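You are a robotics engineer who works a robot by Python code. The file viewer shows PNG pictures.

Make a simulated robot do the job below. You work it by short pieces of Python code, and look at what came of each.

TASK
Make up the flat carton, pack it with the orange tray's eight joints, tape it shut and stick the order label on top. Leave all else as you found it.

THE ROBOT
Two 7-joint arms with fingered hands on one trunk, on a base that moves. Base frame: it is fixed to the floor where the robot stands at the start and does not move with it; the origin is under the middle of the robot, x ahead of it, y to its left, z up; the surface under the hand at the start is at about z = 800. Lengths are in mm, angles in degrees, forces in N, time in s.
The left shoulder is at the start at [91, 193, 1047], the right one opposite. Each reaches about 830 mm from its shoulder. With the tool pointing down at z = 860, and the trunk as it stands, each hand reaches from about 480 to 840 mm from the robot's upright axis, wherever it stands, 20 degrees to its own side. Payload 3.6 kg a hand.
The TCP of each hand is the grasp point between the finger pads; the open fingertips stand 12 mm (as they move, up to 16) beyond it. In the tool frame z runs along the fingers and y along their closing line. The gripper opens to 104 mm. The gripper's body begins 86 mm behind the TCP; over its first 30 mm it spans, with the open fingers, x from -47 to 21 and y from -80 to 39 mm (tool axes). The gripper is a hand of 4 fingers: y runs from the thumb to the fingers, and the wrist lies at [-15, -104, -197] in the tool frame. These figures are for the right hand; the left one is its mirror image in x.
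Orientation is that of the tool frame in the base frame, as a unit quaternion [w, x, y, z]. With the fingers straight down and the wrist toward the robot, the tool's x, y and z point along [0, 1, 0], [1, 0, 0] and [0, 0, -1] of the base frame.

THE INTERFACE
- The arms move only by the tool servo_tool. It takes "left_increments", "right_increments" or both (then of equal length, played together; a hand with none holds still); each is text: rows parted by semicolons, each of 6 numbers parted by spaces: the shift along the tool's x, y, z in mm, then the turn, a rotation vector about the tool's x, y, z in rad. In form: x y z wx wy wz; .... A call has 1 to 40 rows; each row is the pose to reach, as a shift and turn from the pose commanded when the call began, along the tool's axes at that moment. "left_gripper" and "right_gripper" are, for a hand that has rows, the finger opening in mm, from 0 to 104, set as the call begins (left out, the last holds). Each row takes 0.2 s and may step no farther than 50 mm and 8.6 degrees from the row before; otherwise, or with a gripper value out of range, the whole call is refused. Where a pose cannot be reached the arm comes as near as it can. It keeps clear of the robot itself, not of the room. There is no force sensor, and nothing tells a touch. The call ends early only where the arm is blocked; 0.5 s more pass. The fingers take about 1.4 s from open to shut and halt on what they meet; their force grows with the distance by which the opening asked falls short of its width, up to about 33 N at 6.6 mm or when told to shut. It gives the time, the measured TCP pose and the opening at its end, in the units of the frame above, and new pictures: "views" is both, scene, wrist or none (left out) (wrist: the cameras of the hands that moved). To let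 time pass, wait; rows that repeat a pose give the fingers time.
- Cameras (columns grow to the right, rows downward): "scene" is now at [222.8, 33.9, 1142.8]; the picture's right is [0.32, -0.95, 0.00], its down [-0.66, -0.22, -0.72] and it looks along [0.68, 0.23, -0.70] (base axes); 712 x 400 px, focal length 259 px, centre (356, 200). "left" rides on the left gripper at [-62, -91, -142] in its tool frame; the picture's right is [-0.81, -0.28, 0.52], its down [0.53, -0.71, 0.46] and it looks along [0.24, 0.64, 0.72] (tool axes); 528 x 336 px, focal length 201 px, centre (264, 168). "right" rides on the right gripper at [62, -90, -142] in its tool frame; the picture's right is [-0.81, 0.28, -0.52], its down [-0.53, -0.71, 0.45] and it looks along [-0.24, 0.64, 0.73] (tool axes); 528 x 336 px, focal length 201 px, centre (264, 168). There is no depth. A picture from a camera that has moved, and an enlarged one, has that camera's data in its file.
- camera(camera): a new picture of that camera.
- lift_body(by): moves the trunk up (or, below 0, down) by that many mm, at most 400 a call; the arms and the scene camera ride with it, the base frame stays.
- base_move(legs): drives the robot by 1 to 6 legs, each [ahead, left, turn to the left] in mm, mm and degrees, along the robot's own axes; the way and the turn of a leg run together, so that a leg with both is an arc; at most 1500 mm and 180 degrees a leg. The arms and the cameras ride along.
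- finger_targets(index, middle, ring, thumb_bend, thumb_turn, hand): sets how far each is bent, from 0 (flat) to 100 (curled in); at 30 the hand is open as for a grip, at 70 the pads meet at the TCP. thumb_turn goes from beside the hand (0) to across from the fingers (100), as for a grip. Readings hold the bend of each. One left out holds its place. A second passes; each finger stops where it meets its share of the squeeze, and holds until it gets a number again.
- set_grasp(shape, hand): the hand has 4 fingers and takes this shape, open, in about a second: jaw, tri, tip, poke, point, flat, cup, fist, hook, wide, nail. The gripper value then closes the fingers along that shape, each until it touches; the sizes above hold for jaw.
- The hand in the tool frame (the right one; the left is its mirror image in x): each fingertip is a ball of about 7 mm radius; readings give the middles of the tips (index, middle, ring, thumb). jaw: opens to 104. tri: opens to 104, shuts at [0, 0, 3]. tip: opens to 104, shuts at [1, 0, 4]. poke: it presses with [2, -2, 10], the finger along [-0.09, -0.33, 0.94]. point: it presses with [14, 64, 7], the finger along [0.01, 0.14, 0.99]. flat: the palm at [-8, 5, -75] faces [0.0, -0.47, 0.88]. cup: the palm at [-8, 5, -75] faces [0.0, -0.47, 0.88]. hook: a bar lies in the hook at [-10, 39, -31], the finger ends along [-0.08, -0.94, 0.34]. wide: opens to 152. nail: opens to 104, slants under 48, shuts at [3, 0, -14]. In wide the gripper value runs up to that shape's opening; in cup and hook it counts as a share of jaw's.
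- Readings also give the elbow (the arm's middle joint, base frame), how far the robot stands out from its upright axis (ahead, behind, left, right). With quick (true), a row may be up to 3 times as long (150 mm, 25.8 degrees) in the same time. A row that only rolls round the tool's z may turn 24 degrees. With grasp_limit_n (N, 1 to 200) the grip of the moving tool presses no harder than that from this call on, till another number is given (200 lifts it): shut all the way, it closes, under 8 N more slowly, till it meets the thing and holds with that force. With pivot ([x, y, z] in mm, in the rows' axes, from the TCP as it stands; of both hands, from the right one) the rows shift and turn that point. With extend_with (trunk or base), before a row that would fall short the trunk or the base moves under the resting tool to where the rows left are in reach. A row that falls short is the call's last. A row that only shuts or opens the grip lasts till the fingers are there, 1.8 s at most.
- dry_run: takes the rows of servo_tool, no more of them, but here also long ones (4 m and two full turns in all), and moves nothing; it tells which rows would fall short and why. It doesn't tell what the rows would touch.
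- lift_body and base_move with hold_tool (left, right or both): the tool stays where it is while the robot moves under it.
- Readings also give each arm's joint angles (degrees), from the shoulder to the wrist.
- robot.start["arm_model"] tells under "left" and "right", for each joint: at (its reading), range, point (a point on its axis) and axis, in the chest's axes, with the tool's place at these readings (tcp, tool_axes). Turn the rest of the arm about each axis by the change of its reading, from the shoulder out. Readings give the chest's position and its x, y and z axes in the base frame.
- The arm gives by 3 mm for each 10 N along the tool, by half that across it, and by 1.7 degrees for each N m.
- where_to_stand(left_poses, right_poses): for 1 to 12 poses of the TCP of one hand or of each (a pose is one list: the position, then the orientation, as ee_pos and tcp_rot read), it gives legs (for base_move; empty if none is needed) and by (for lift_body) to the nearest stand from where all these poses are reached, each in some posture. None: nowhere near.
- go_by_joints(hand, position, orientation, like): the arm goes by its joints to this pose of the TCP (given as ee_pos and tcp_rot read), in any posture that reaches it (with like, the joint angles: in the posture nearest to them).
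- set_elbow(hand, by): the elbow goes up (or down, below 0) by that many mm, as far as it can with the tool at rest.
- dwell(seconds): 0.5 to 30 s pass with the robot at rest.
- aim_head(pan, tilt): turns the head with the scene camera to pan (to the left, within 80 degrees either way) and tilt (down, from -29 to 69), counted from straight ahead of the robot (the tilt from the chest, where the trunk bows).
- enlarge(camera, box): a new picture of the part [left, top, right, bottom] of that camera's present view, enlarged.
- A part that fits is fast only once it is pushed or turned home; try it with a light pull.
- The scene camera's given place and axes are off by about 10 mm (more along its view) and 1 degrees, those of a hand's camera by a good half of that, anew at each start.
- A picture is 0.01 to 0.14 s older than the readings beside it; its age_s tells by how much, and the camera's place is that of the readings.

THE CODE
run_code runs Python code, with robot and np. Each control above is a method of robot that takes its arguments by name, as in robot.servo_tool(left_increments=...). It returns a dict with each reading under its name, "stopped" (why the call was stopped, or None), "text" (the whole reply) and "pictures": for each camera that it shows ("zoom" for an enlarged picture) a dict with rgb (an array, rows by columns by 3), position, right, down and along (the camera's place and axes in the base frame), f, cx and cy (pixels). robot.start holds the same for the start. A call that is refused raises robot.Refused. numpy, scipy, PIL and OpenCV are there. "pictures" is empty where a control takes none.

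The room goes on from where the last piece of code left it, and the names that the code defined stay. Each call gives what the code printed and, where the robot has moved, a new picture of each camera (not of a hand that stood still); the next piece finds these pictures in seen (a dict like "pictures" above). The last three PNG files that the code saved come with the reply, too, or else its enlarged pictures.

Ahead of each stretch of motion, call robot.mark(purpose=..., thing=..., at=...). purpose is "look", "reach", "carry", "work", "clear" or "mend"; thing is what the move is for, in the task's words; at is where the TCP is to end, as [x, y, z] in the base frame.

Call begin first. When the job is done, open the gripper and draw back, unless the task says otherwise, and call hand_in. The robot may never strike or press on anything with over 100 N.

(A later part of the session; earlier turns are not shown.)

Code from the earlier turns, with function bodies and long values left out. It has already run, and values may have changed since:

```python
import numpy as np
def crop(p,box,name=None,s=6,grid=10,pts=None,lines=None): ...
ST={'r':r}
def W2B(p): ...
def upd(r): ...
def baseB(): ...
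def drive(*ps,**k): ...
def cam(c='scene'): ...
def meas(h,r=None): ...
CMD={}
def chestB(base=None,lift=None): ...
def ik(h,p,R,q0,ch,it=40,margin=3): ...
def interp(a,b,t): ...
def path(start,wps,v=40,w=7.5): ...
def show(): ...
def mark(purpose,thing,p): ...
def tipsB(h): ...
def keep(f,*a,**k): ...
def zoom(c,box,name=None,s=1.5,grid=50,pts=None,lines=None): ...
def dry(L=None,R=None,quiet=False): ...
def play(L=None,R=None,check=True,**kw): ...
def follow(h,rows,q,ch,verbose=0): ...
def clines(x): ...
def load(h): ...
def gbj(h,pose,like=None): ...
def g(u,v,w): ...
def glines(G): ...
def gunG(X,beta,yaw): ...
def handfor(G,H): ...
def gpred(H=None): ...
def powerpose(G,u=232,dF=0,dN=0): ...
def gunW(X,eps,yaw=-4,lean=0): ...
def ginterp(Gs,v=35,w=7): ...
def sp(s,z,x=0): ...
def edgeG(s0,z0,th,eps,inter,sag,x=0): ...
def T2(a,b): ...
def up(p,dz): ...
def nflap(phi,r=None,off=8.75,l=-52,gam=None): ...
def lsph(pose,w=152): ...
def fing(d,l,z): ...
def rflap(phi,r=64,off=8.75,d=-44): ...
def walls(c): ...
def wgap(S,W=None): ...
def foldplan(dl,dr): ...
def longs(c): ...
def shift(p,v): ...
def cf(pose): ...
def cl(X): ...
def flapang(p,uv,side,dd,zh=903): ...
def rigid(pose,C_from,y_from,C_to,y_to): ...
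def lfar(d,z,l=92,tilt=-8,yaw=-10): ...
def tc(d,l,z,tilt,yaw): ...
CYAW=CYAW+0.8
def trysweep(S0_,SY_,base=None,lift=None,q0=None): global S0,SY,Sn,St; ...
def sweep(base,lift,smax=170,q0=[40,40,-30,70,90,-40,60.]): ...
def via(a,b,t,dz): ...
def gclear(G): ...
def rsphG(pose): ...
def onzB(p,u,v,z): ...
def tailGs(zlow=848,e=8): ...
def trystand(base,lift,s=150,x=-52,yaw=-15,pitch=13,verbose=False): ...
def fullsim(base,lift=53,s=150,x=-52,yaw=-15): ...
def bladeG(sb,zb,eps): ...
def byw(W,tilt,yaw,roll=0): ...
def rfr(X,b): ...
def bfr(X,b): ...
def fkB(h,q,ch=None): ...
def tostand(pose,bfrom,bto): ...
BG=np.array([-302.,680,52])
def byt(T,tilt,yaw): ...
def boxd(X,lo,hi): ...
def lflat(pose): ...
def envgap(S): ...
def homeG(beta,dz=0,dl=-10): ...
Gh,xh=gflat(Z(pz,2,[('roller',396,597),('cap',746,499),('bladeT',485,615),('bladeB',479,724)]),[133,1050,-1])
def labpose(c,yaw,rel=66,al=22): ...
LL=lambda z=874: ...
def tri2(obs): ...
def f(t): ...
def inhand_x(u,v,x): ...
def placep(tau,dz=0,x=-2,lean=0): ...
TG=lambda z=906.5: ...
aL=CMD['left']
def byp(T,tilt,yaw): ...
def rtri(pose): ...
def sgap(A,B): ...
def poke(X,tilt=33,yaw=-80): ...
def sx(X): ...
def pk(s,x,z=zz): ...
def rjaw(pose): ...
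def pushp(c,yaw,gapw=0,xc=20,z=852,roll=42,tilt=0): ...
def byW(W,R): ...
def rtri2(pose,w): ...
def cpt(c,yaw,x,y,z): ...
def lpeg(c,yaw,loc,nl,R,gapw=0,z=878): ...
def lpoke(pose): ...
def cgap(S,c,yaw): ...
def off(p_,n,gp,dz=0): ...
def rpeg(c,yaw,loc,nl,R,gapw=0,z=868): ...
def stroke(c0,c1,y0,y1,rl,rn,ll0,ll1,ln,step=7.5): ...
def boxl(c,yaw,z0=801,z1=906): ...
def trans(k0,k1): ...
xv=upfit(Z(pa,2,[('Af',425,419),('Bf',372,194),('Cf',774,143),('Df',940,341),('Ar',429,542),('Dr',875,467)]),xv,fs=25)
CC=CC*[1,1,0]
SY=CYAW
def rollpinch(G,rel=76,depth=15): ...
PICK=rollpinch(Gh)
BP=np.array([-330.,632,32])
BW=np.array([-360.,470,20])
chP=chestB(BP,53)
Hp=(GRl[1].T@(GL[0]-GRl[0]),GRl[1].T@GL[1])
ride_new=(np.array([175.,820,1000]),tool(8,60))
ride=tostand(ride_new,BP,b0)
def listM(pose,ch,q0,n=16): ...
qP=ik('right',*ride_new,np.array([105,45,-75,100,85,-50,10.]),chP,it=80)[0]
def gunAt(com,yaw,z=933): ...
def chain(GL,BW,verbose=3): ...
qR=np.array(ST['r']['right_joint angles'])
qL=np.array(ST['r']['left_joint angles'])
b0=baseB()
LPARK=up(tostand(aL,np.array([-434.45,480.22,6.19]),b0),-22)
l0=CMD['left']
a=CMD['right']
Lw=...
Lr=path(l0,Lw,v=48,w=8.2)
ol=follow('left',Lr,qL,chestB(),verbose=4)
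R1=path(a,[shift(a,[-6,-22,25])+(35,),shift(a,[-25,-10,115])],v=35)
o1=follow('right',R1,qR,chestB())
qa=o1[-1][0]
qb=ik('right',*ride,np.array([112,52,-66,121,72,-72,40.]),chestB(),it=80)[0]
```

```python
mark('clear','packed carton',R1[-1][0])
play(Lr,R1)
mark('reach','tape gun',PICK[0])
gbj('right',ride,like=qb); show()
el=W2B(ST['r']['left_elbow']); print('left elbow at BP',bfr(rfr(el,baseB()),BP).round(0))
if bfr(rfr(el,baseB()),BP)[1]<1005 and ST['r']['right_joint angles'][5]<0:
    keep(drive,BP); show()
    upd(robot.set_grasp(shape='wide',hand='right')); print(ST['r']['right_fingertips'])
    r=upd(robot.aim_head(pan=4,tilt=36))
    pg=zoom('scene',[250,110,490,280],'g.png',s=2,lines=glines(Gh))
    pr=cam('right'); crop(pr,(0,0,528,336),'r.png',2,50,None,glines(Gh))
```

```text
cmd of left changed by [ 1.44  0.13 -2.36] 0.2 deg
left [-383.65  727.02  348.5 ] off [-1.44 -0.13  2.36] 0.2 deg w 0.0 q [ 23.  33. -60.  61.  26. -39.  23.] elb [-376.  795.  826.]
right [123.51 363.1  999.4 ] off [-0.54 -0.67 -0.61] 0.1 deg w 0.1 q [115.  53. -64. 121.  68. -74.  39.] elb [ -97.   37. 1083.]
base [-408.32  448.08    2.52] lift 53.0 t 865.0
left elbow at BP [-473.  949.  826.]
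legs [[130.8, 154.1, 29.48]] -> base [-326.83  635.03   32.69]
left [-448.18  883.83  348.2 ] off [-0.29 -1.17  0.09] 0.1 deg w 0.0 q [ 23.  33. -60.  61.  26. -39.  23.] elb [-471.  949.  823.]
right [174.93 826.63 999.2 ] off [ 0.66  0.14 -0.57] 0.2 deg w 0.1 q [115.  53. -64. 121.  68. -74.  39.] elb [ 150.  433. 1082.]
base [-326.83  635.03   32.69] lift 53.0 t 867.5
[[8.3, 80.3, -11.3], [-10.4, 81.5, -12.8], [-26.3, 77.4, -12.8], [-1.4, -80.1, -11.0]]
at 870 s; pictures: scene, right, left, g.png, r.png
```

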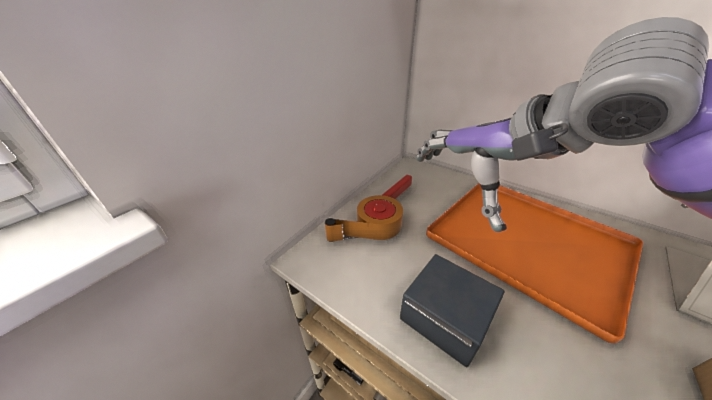

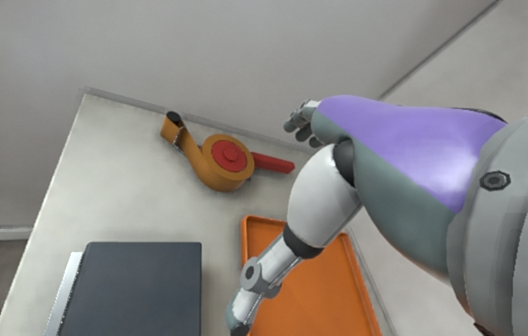

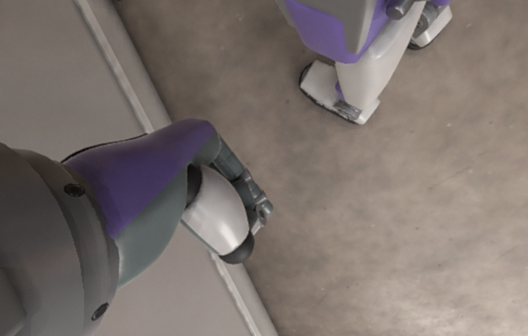

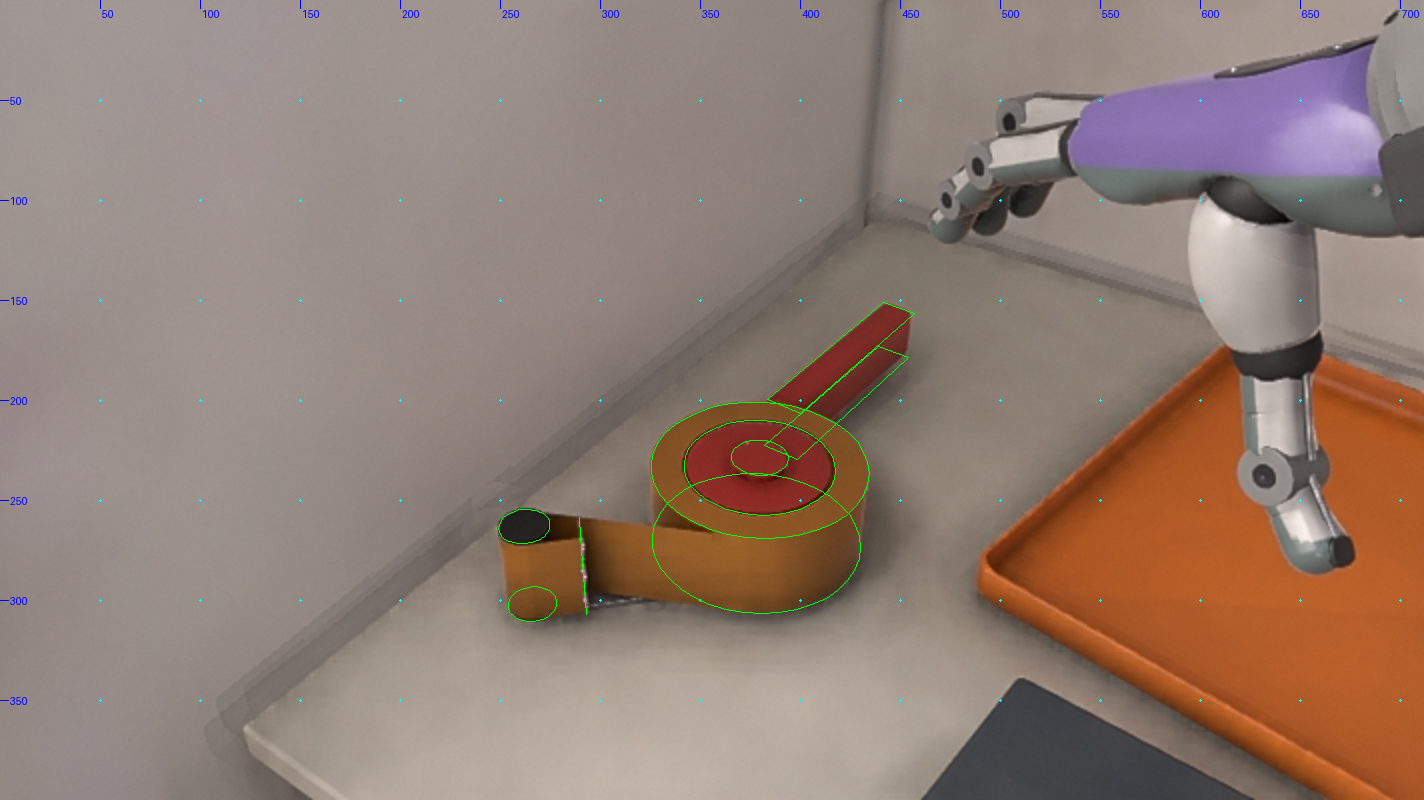

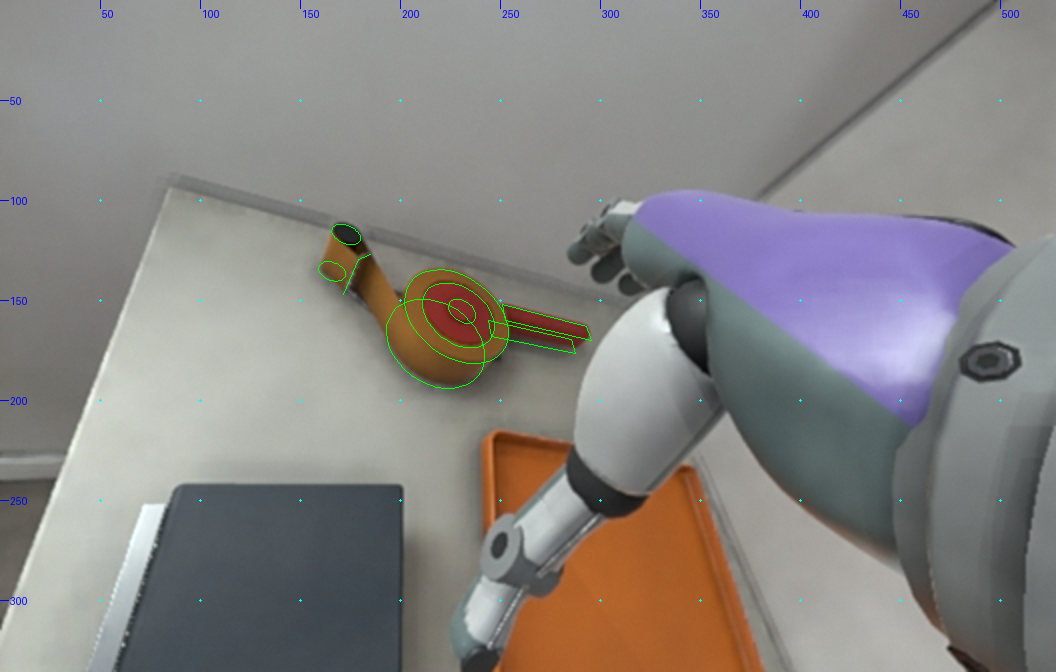

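```python
a=CMD['right']
rows=path(a,[shift(up(PICK,75),[-6,-18,0]),up(PICK,40)+(30,),up(PICK,12)+(16,),up(PICK,-2)+(8,)],v=45,w=8)
mark('reach','tape gun',PICK[0])
play(None,rows,gr=136); show(); print(ST['r']['right_fingertips'])
T=tipsB('right'); print('tips in gun frame',(-(T-Gh[0])@Gh[1]).round(0).tolist())
pg=zoom('scene',[300,140,460,260],'g.png',s=2,lines=glines(Gh))
pr=cam('right'); crop(pr,(0,0,528,336),'r.png',2,50,None,glines(Gh))
```

```text
left [-448.06  884.09  348.2 ] off [-0.17 -0.92  0.09] 0.1 deg w 0.0 q [ 23.  34. -60.  61.  26. -39.  23.] elb [-474.  949.  823.]
right [230.  992.8 837.3] off [ 0.03  0.45 -0.7 ] 0.2 deg w 135.7 q [107.  19. -73.  69.  68. -58.   6.] elb [ 135.  610. 1018.]
base [-326.71  635.29   32.71] lift 53.0 t 872.5
[[5.6, 74.7, -7.8], [-10.9, 75.0, -6.7], [-27.2, 75.7, -11.2], [0.1, -75.5, -8.3]]
tips in gun frame [[110.0, -15.0, 17.0], [126.0, -11.0, 16.0], [142.0, -8.0, 20.0], [79.0, 132.0, 18.0]]
at 873 s; pictures: scene, right, g.png, r.png
```

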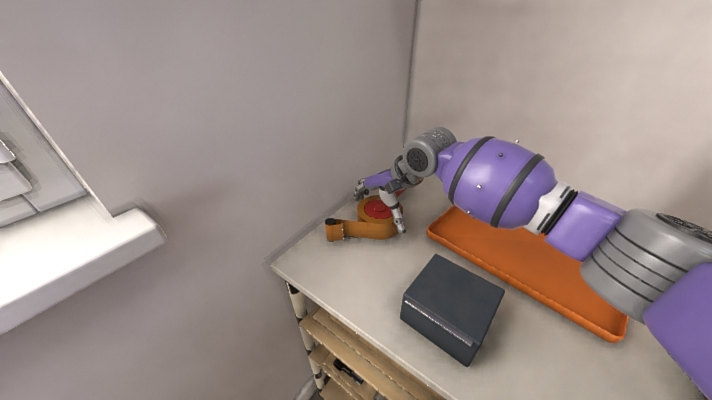

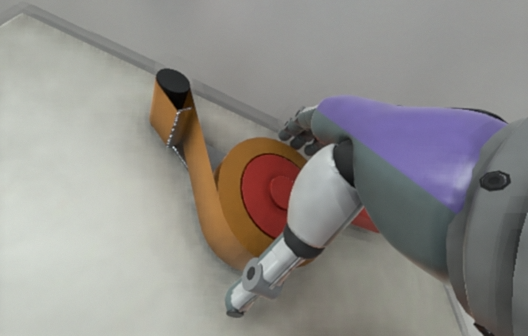

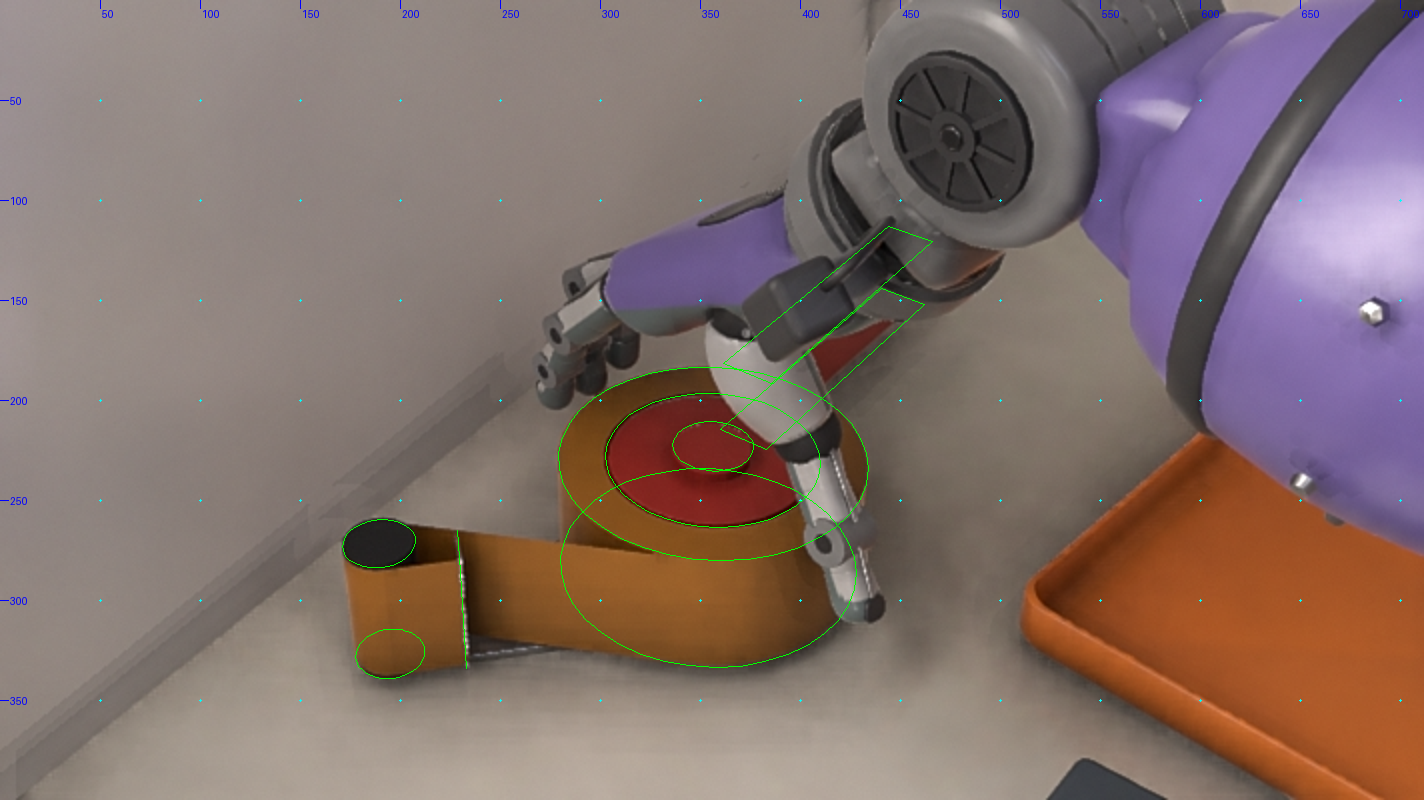

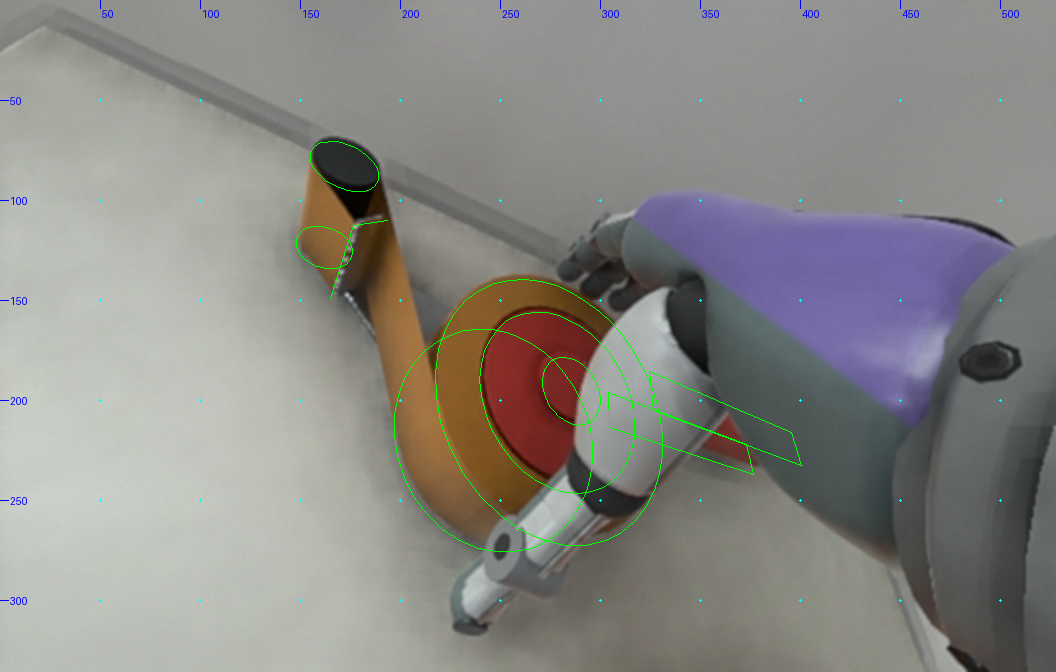

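```python
a=CMD['right']; play(None,[up(a,-4)],gr=90); play(None,[CMD['right']],gr=0,check=False); print(ST['r']['right_grip_width'],ST['r']['right_fingertips'],ST['r']['right_bend'])
p,R=meas('right'); Hroll=(R.T@(Gh[0]-p),R.T@Gh[1]); Hn=Hroll
mark('carry','tape gun',up(CMD['right'],60)[0])
a=CMD['right']; play(None,path(a,[up(a,10)+(5,),up(a,28)+(10,)])); show(); print(ST['r']['right_fingertips'],load('right'))
pg=zoom('scene',[300,130,460,250],'g.png',s=2,lines=glines(gpred()))
pr=cam('right'); crop(pr,(0,0,528,336),'r.png',2,50,None,glines(gpred()))
```

```text
102.2 [[5.6, 55.3, 3.8], [-10.5, 55.2, 3.5], [-28.4, 51.8, 0.3], [0.7, -59.7, -0.7]] [34.0, 33.0, 36.0, 38.0, 97.0]
left [-448.    884.22  348.3 ] off [-0.11 -0.79  0.19] 0.1 deg w 0.0 q [ 23.  34. -60.  61.  26. -39.  23.] elb [-471.  953.  824.]
right [230.41 992.84 863.  ] off [0.44 0.49 1.  ] 0.2 deg w 99.3 q [110.  20. -73.  70.  70. -60.   6.] elb [ 138.  610. 1035.]
base [-326.71  635.29   32.71] lift 53.0 t 875.2
[[5.9, 58.6, 2.3], [-10.9, 57.9, 4.4], [-27.8, 55.1, -0.3], [2.3, -59.6, 0.9]] [-0.13 -0.    0.04]
at 875 s; pictures: scene, right, g.png, r.png
```

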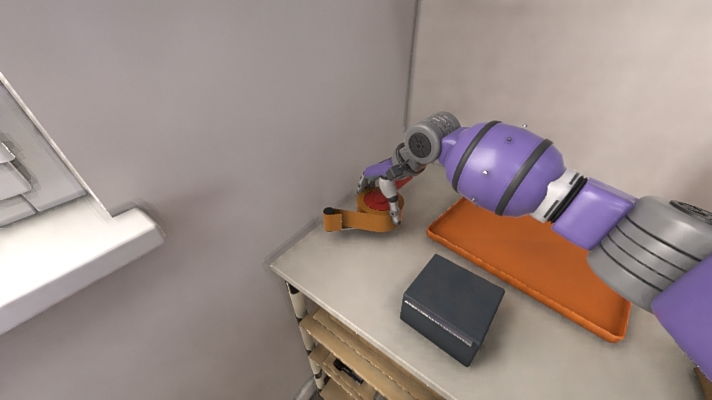

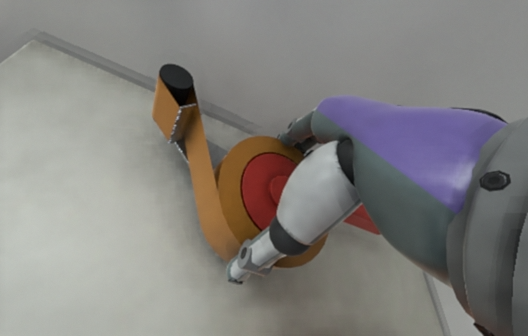

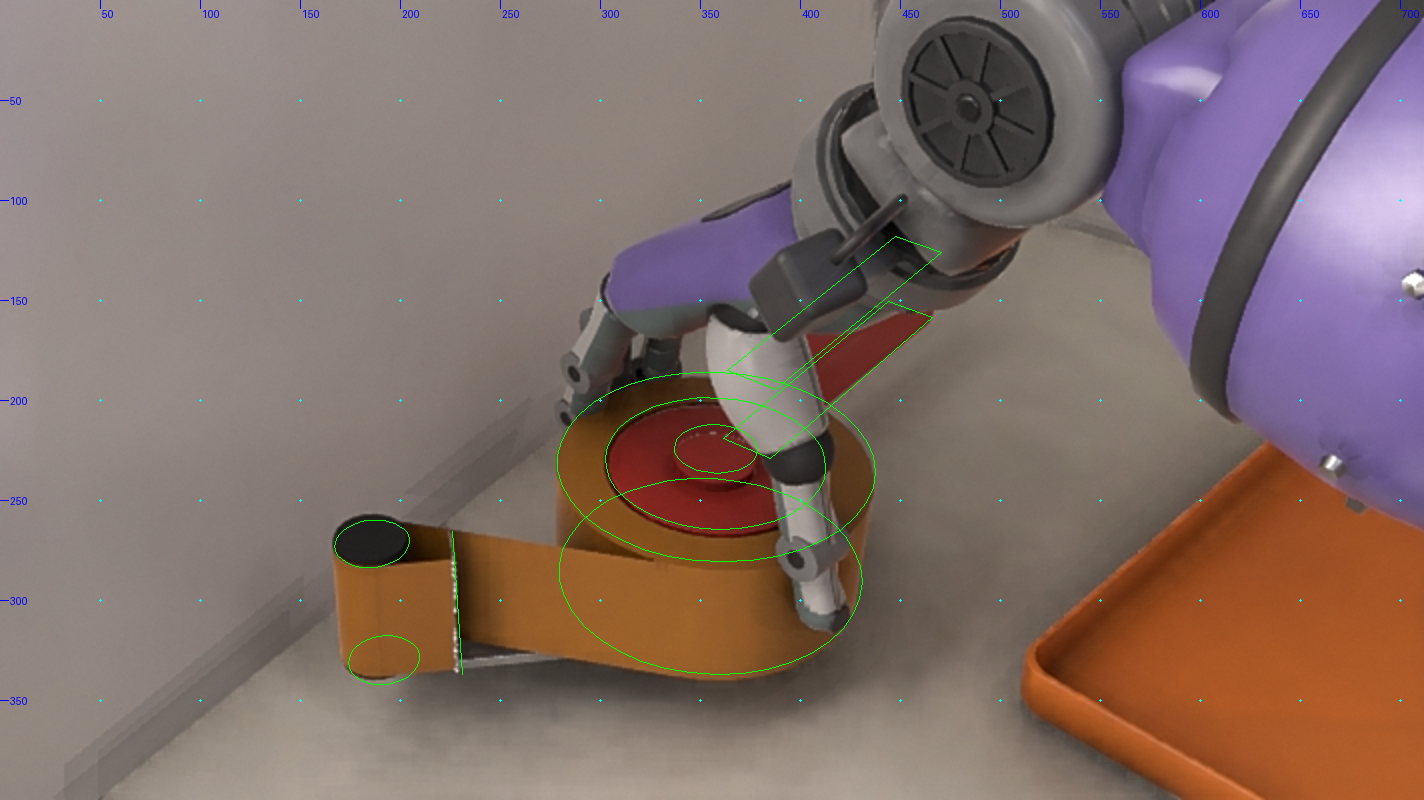

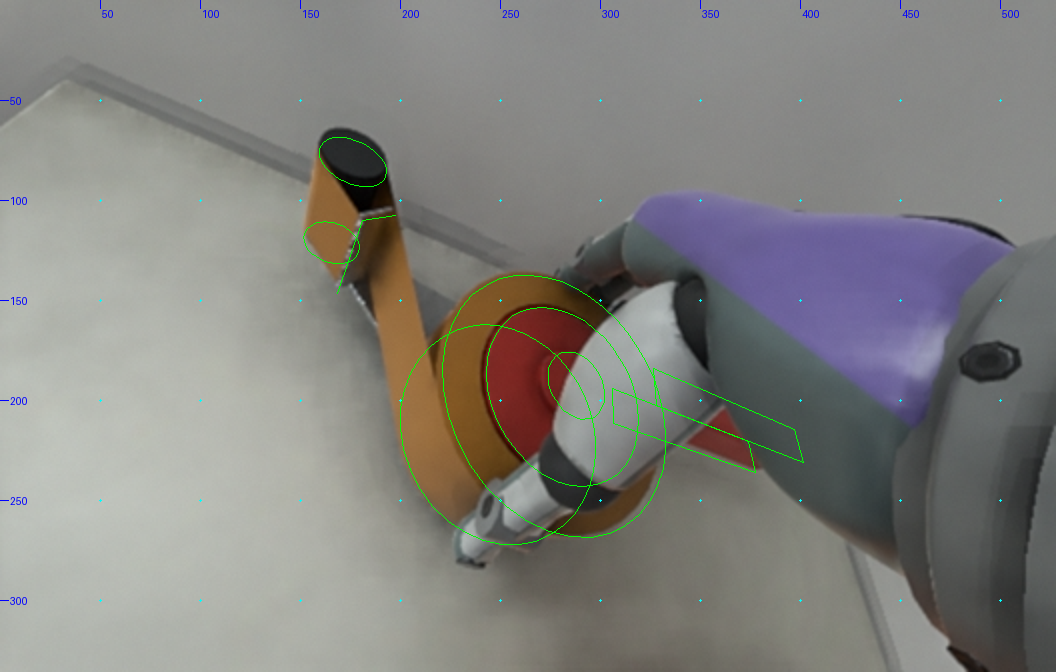

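```python
GL=gunAt((30,25),-8,z=932.5); LAY=handfor(GL,Hroll); b0=baseB()
carry_new=up(LAY,62); carry=tostand(carry_new,BW,b0); print(LAY[0].round(0),carry[0].round(0))
a=CMD['right']; rows=path(a,[shift(a,[-4,-15,50])+(28,),(np.array([215.,860,985]),interp(a,carry,0.35)[1]),carry],v=40,w=6)
mark('carry','tape gun',LAY[0])
play(None,rows); print(ST['r']['right_fingertips'])
keep(drive,BW); show(); print(ST['r']['right_fingertips'])
r=upd(robot.aim_head(pan=-24,tilt=42))
pg=zoom('scene',[230,90,560,290],'g.png',s=2,lines=glines(gpred())+clines(xv)[:6])
pr=cam('right'); crop(pr,(0,0,528,336),'r.png',2,50,None,glines(gpred()))
```

```text
[151. 331. 941.] [ 203.  613. 1003.]
[[6.1, 58.6, 1.8], [-10.9, 57.9, 4.4], [-27.9, 55.3, 1.2], [1.1, -58.5, 1.0]]
legs [[-103.4, -133.6, -12.71]] -> base [-362.82  468.71   19.98]
left [-424.81  740.37  348.2 ] off [-0.08 -0.07  0.11] 0.2 deg w 0.0 q [ 23.  34. -60.  61.  26. -39.  23.] elb [-436.  810.  824.]
right [ 150.87  331.08 1002.4 ] off [ 1.15 -0.08  0.15] 0.2 deg w 100.2 q [109.  86. -55. 115. 110. -74. -18.] elb [ -71.   41. 1103.]
base [-362.82  468.71   19.98] lift 51.0 t 880.4
[[6.1, 58.6, 1.8], [-10.9, 57.9, 4.4], [-27.9, 55.3, 1.2], [1.1, -58.5, 1.0]]
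at 882 s; pictures: scene, right, left, g.png, r.png
```

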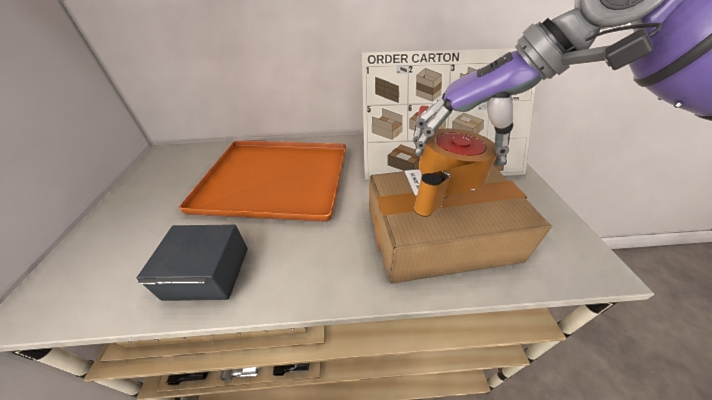

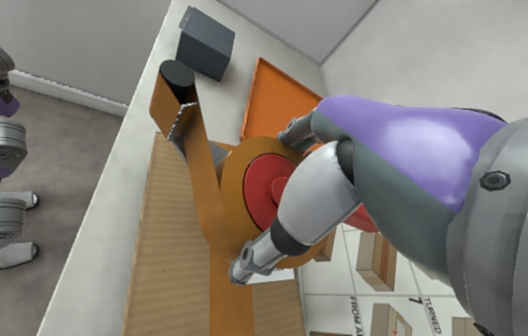

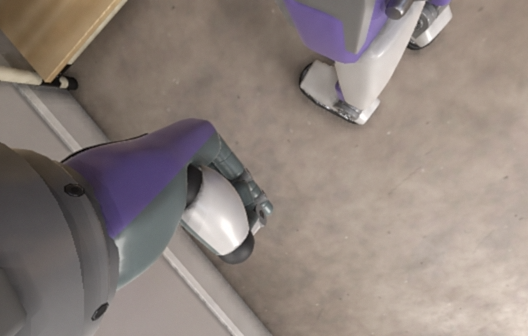

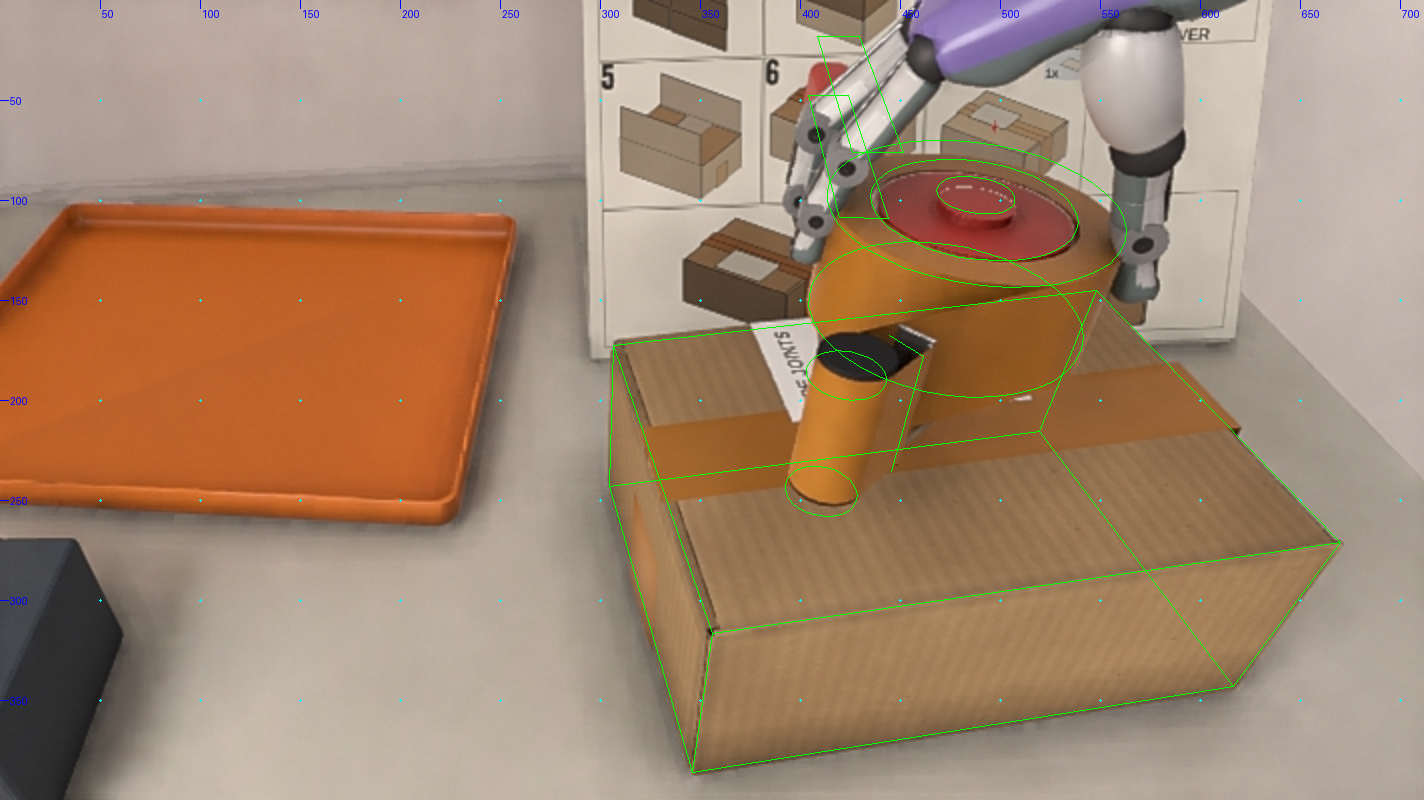

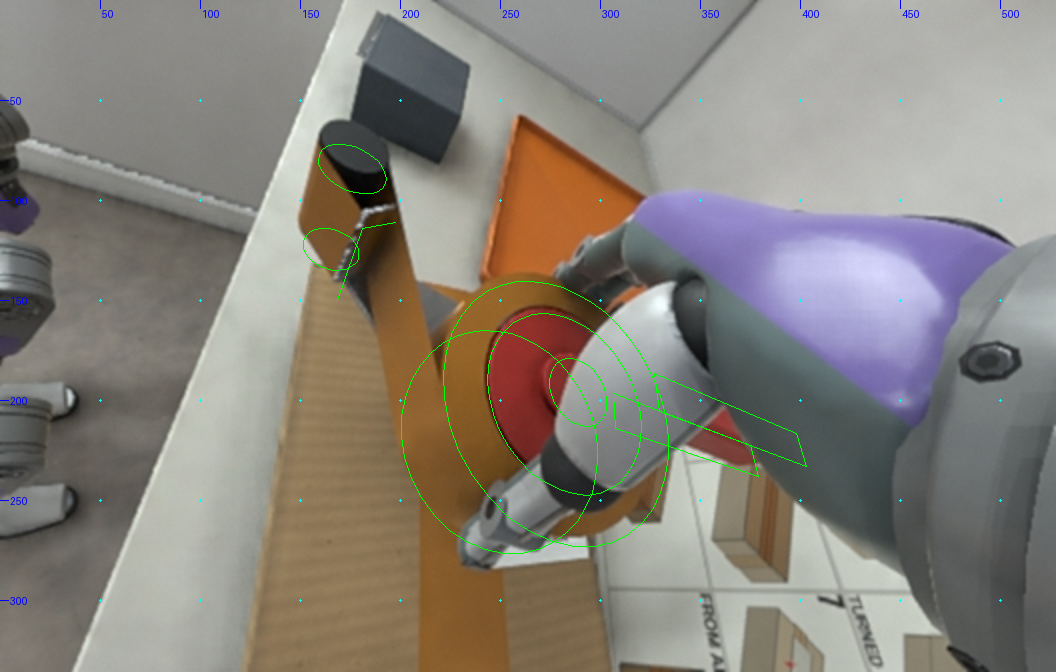

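```python
a=CMD['right']
play(None,path(a,[up(LAY,16)+(24,),up(LAY,0)+(6,)])); print((meas('right')[0]-CMD['right'][0]).round(1))
mark('clear','tape gun',up(LAY,55)[0])
play(None,[CMD['right']],gr=134,check=False); show()
pg=zoom('scene',[340,100,560,270],'g.png',s=2,lines=glines(GL)+clines(xv)[:1])
pr=cam('right'); crop(pr,(0,0,528,336),'r.png',2,50,None,glines(GL))
```

```text
[-0.6  0.2  2.8]
left [-424.96  740.21  348.  ] off [-0.23 -0.23 -0.09] 0.1 deg w 0.0 q [ 23.  34. -60.  61.  26. -39.  23.] elb [-437.  808.  824.]
right [150.29 331.51 941.3 ] off [-1.18 -0.65  0.81] 0.2 deg w 135.0 q [101.  90. -60. 118. 107. -63. -22.] elb [ -81.   36. 1097.]
base [-362.94  468.45   19.97] lift 51.0 t 885.0
at 885 s; pictures: scene, right, g.png, r.png
```

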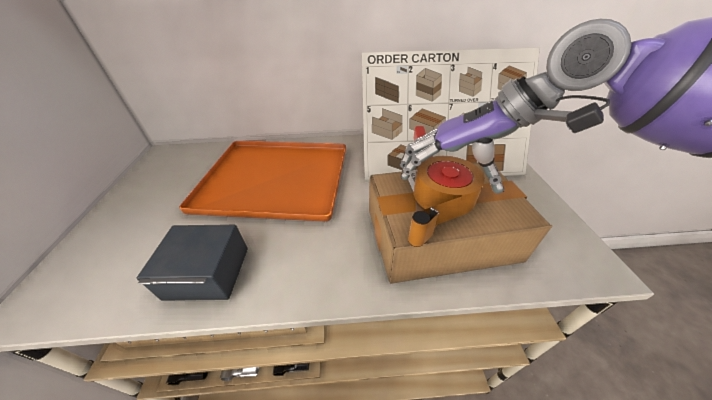

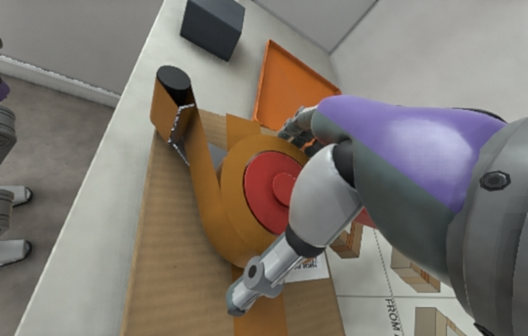

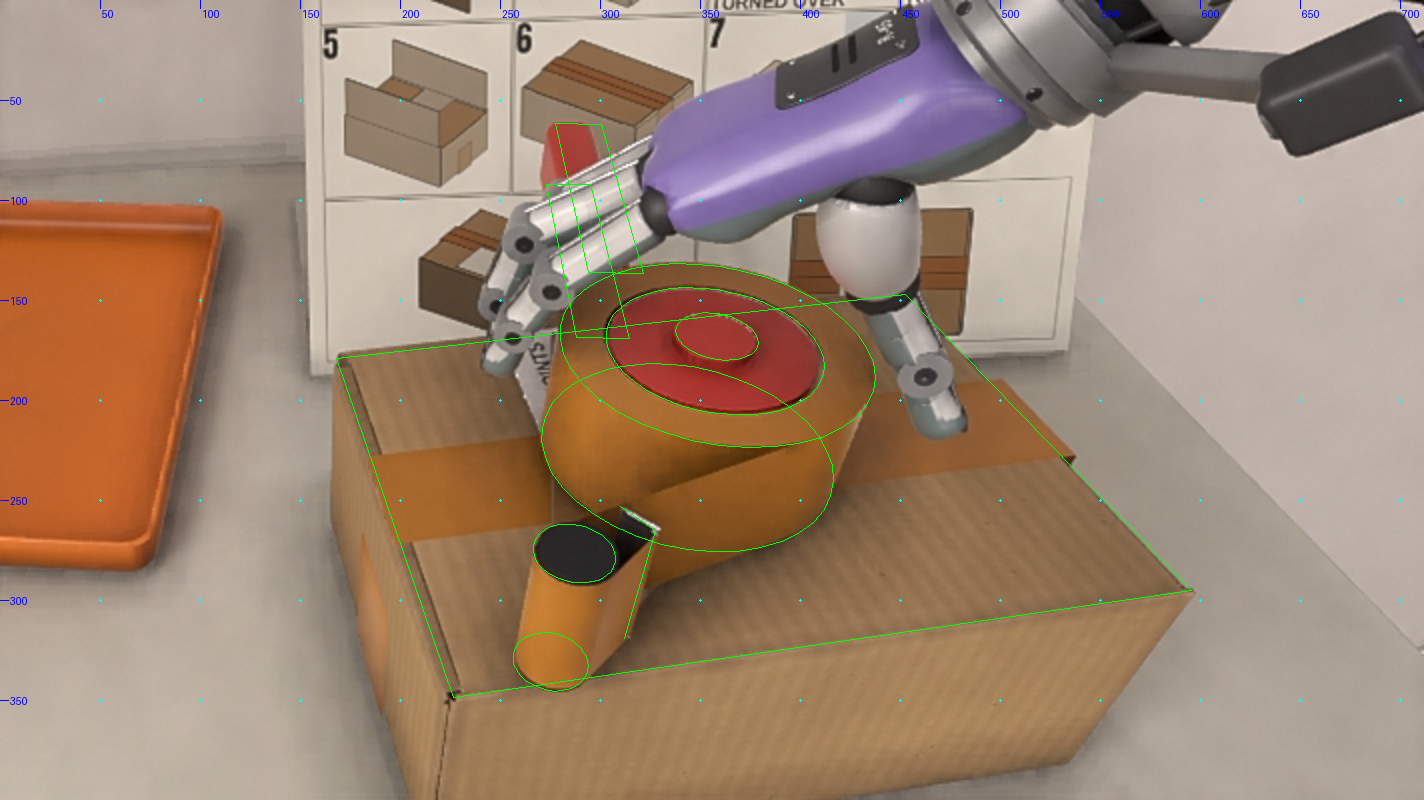

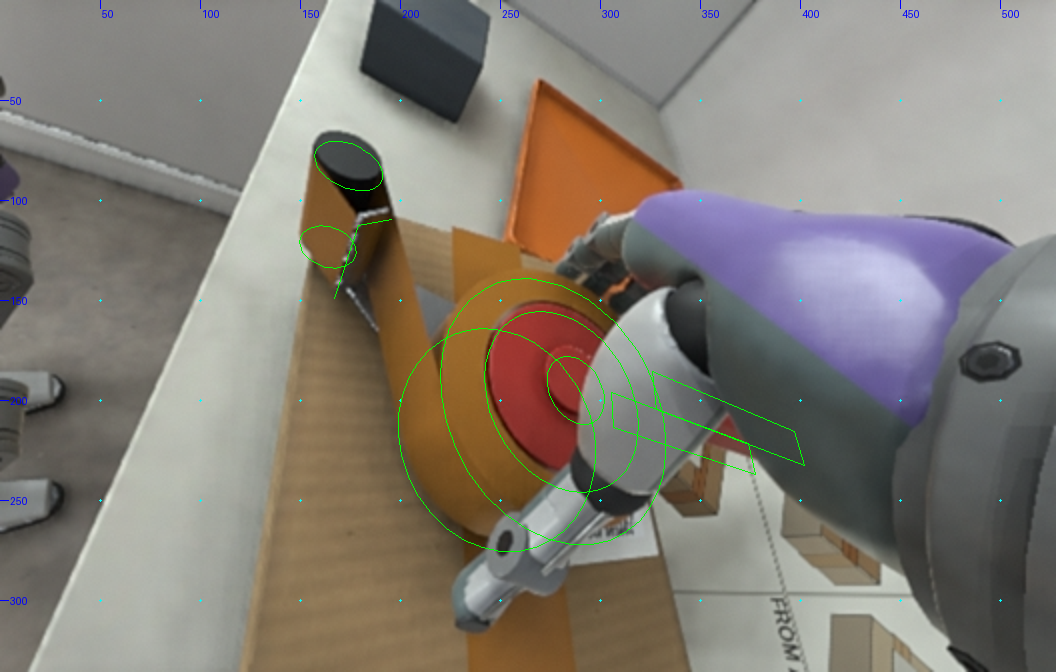

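```python
Gp=GL; GR=powerpose(Gp,u=239,dF=-4); pre=up(GR,108); a=CMD['right']
rows=path(a,[up(a,40)+(25,),shift(interp(a,pre,0.45),[0,0,38]),pre],v=40,w=8)
mark('reach','tape gun',GR[0])
play(None,rows)
upd(robot.set_grasp(shape='hook',hand='right'))
upd(robot.finger_targets(thumb_turn=100,thumb_bend=18,hand='right')); print(ST['r']['right_bend'])
play(None,path(CMD['right'],[up(GR,45)],v=24)); show()
T=tipsB('right'); print('tips in gun frame',(-(T-Gp[0])@Gp[1]).round(0).tolist())
pg=zoom('scene',[350,70,570,250],'g.png',s=2,lines=glines(Gp))
pr=cam('right'); crop(pr,(0,0,528,336),'r.png',2,50,None,glines(Gp))
```

```text
[59.0, 53.0, 58.0, 23.0, 55.0]
left [-424.83  740.15  348.1 ] off [-0.1  -0.29  0.01] 0.1 deg w 0.0 q [ 23.  34. -60.  61.  26. -39.  23.] elb [-437.  810.  825.]
right [288.15 353.93 925.3 ] off [ 0.41 -3.18  0.43] 0.2 deg w 88.5 q [ 91.  67. -52.  72. 137. -67. -73.] elb [  -5.   95. 1038.]
base [-362.94  468.45   19.97] lift 51.0 t 890.8
tips in gun frame [[221.0, -2.0, 22.0], [238.0, -9.0, 19.0], [257.0, -1.0, 21.0], [227.0, 81.0, -38.0]]
at 891 s; pictures: scene, right, g.png, r.png
```

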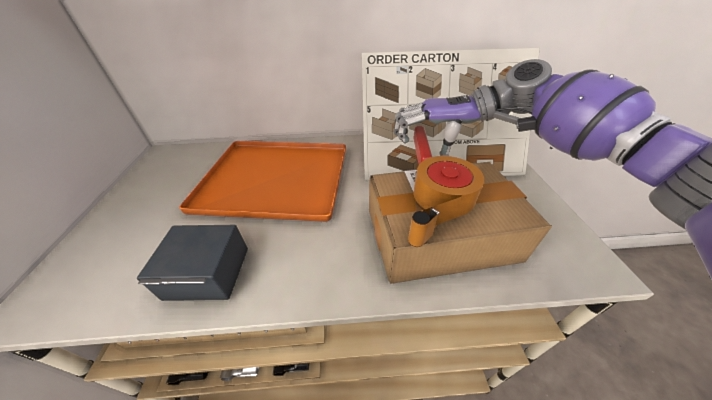

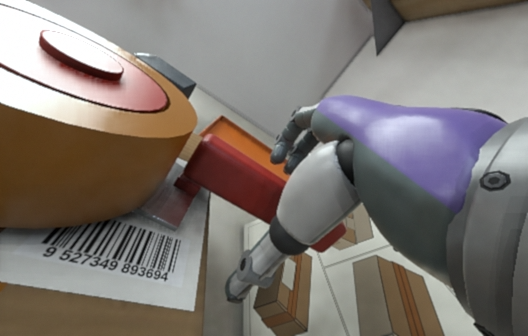

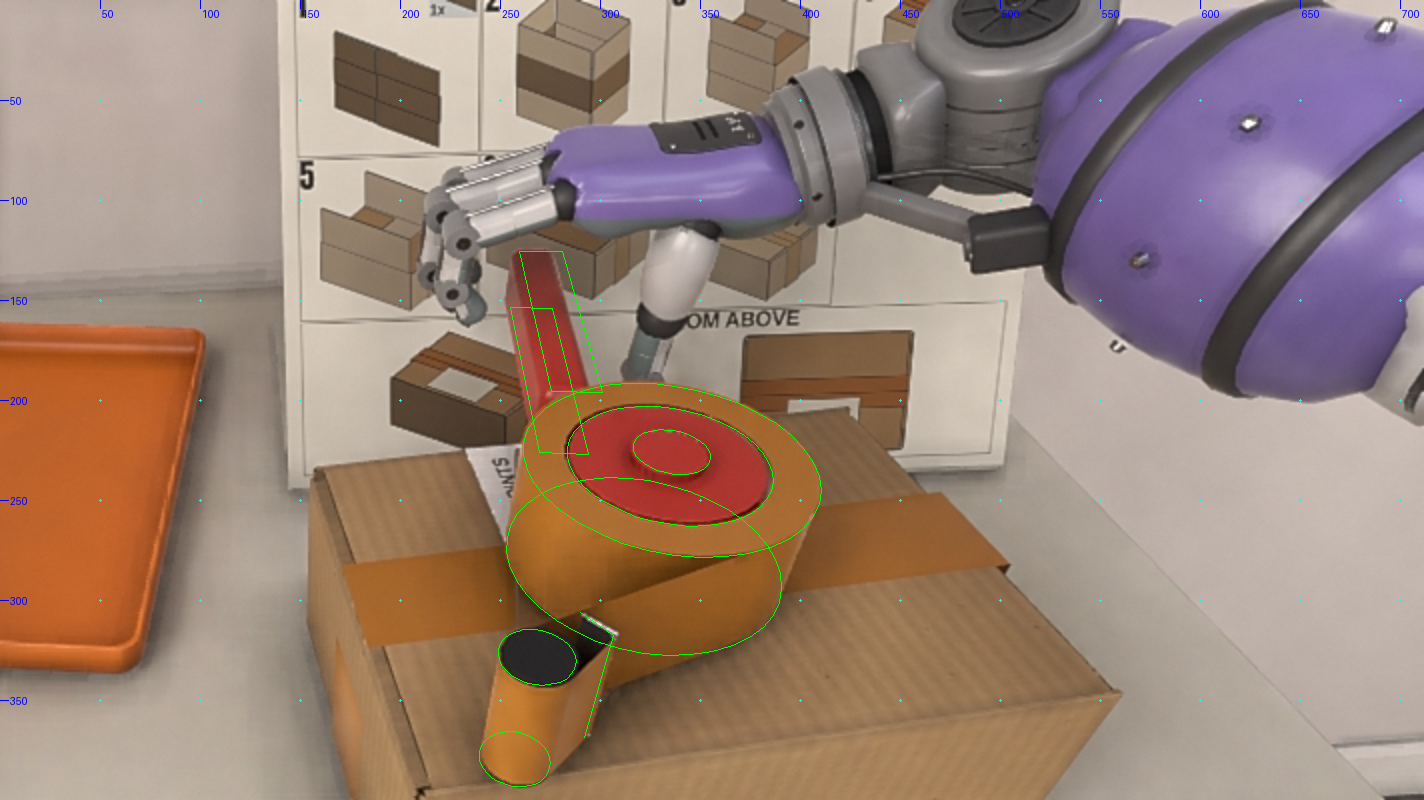

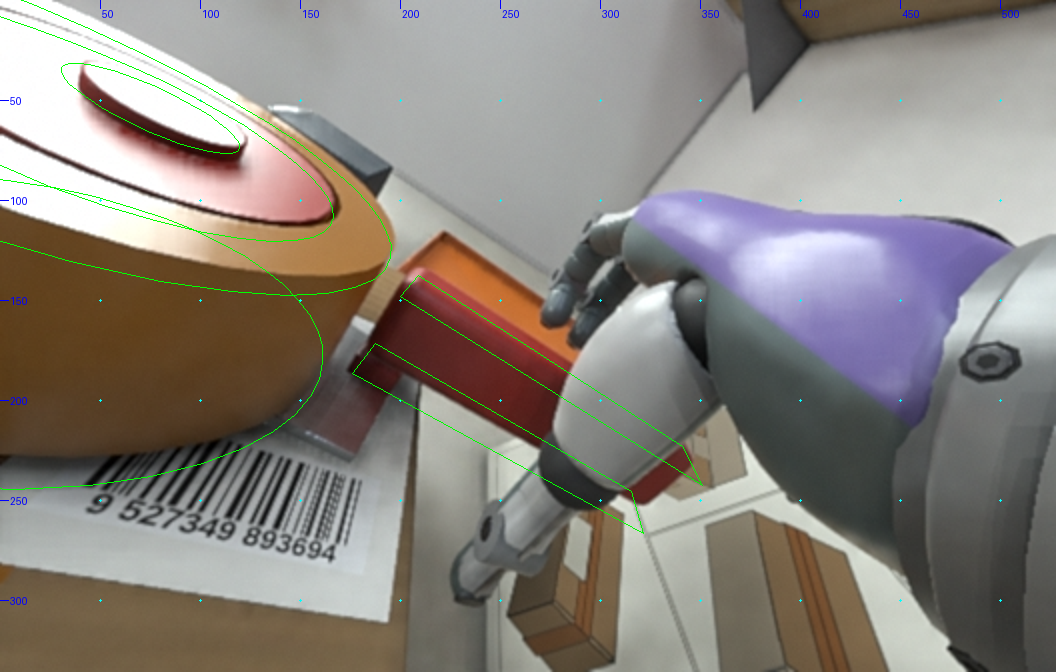

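```python
GR=powerpose(Gp,u=239,dF=0)
play(None,path(CMD['right'],[up(GR,18),GR+(9,)],v=28)); print((meas('right')[0]-CMD['right'][0]).round(1),ST['r']['right_bend'])
upd(robot.finger_targets(index=100,middle=100,ring=100,hand='right')); print(ST['r']['right_bend'])
upd(robot.finger_targets(index=100,middle=100,ring=100,thumb_bend=100,hand='right')); print(ST['r']['right_bend'])
show(); print(load('right'))
T=tipsB('right'); print('tips in gun frame',(-(T-Gp[0])@Gp[1]).round(0).tolist())
pg=zoom('scene',[350,90,570,270],'g.png',s=2,lines=glines(Gp)+clines(xv)[:1])
pr=cam('right'); crop(pr,(0,0,528,336),'r.png',2,50,None,glines(Gp))
```

```text
[ 1.2 -2.5 -0.8] [59.0, 53.0, 58.0, 22.0, 96.0]
[86.0, 83.0, 84.0, 23.0, 98.0]
[94.0, 95.0, 93.0, 77.0, 100.0]
left [-424.87  740.24  348.1 ] off [-0.14 -0.2   0.01] 0.1 deg w 0.0 q [ 23.  33. -60.  60.  26. -38.  23.] elb [-434.  807.  824.]
right [289.86 358.91 878.7 ] off [ 1.57 -2.17 -1.17] 0.5 deg w 27.7 q [ 86.  65. -53.  70. 139. -64. -79.] elb [   2.  107. 1024.]
base [-362.94  468.45   19.97] lift 51.0 t 894.3
[ 0.22  0.21 -0.1 ]
tips in gun frame [[223.0, 44.0, -17.0], [239.0, 48.0, -17.0], [253.0, 48.0, -17.0], [226.0, 9.0, -39.0]]
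at 894 s; pictures: scene, right, g.png, r.png
```

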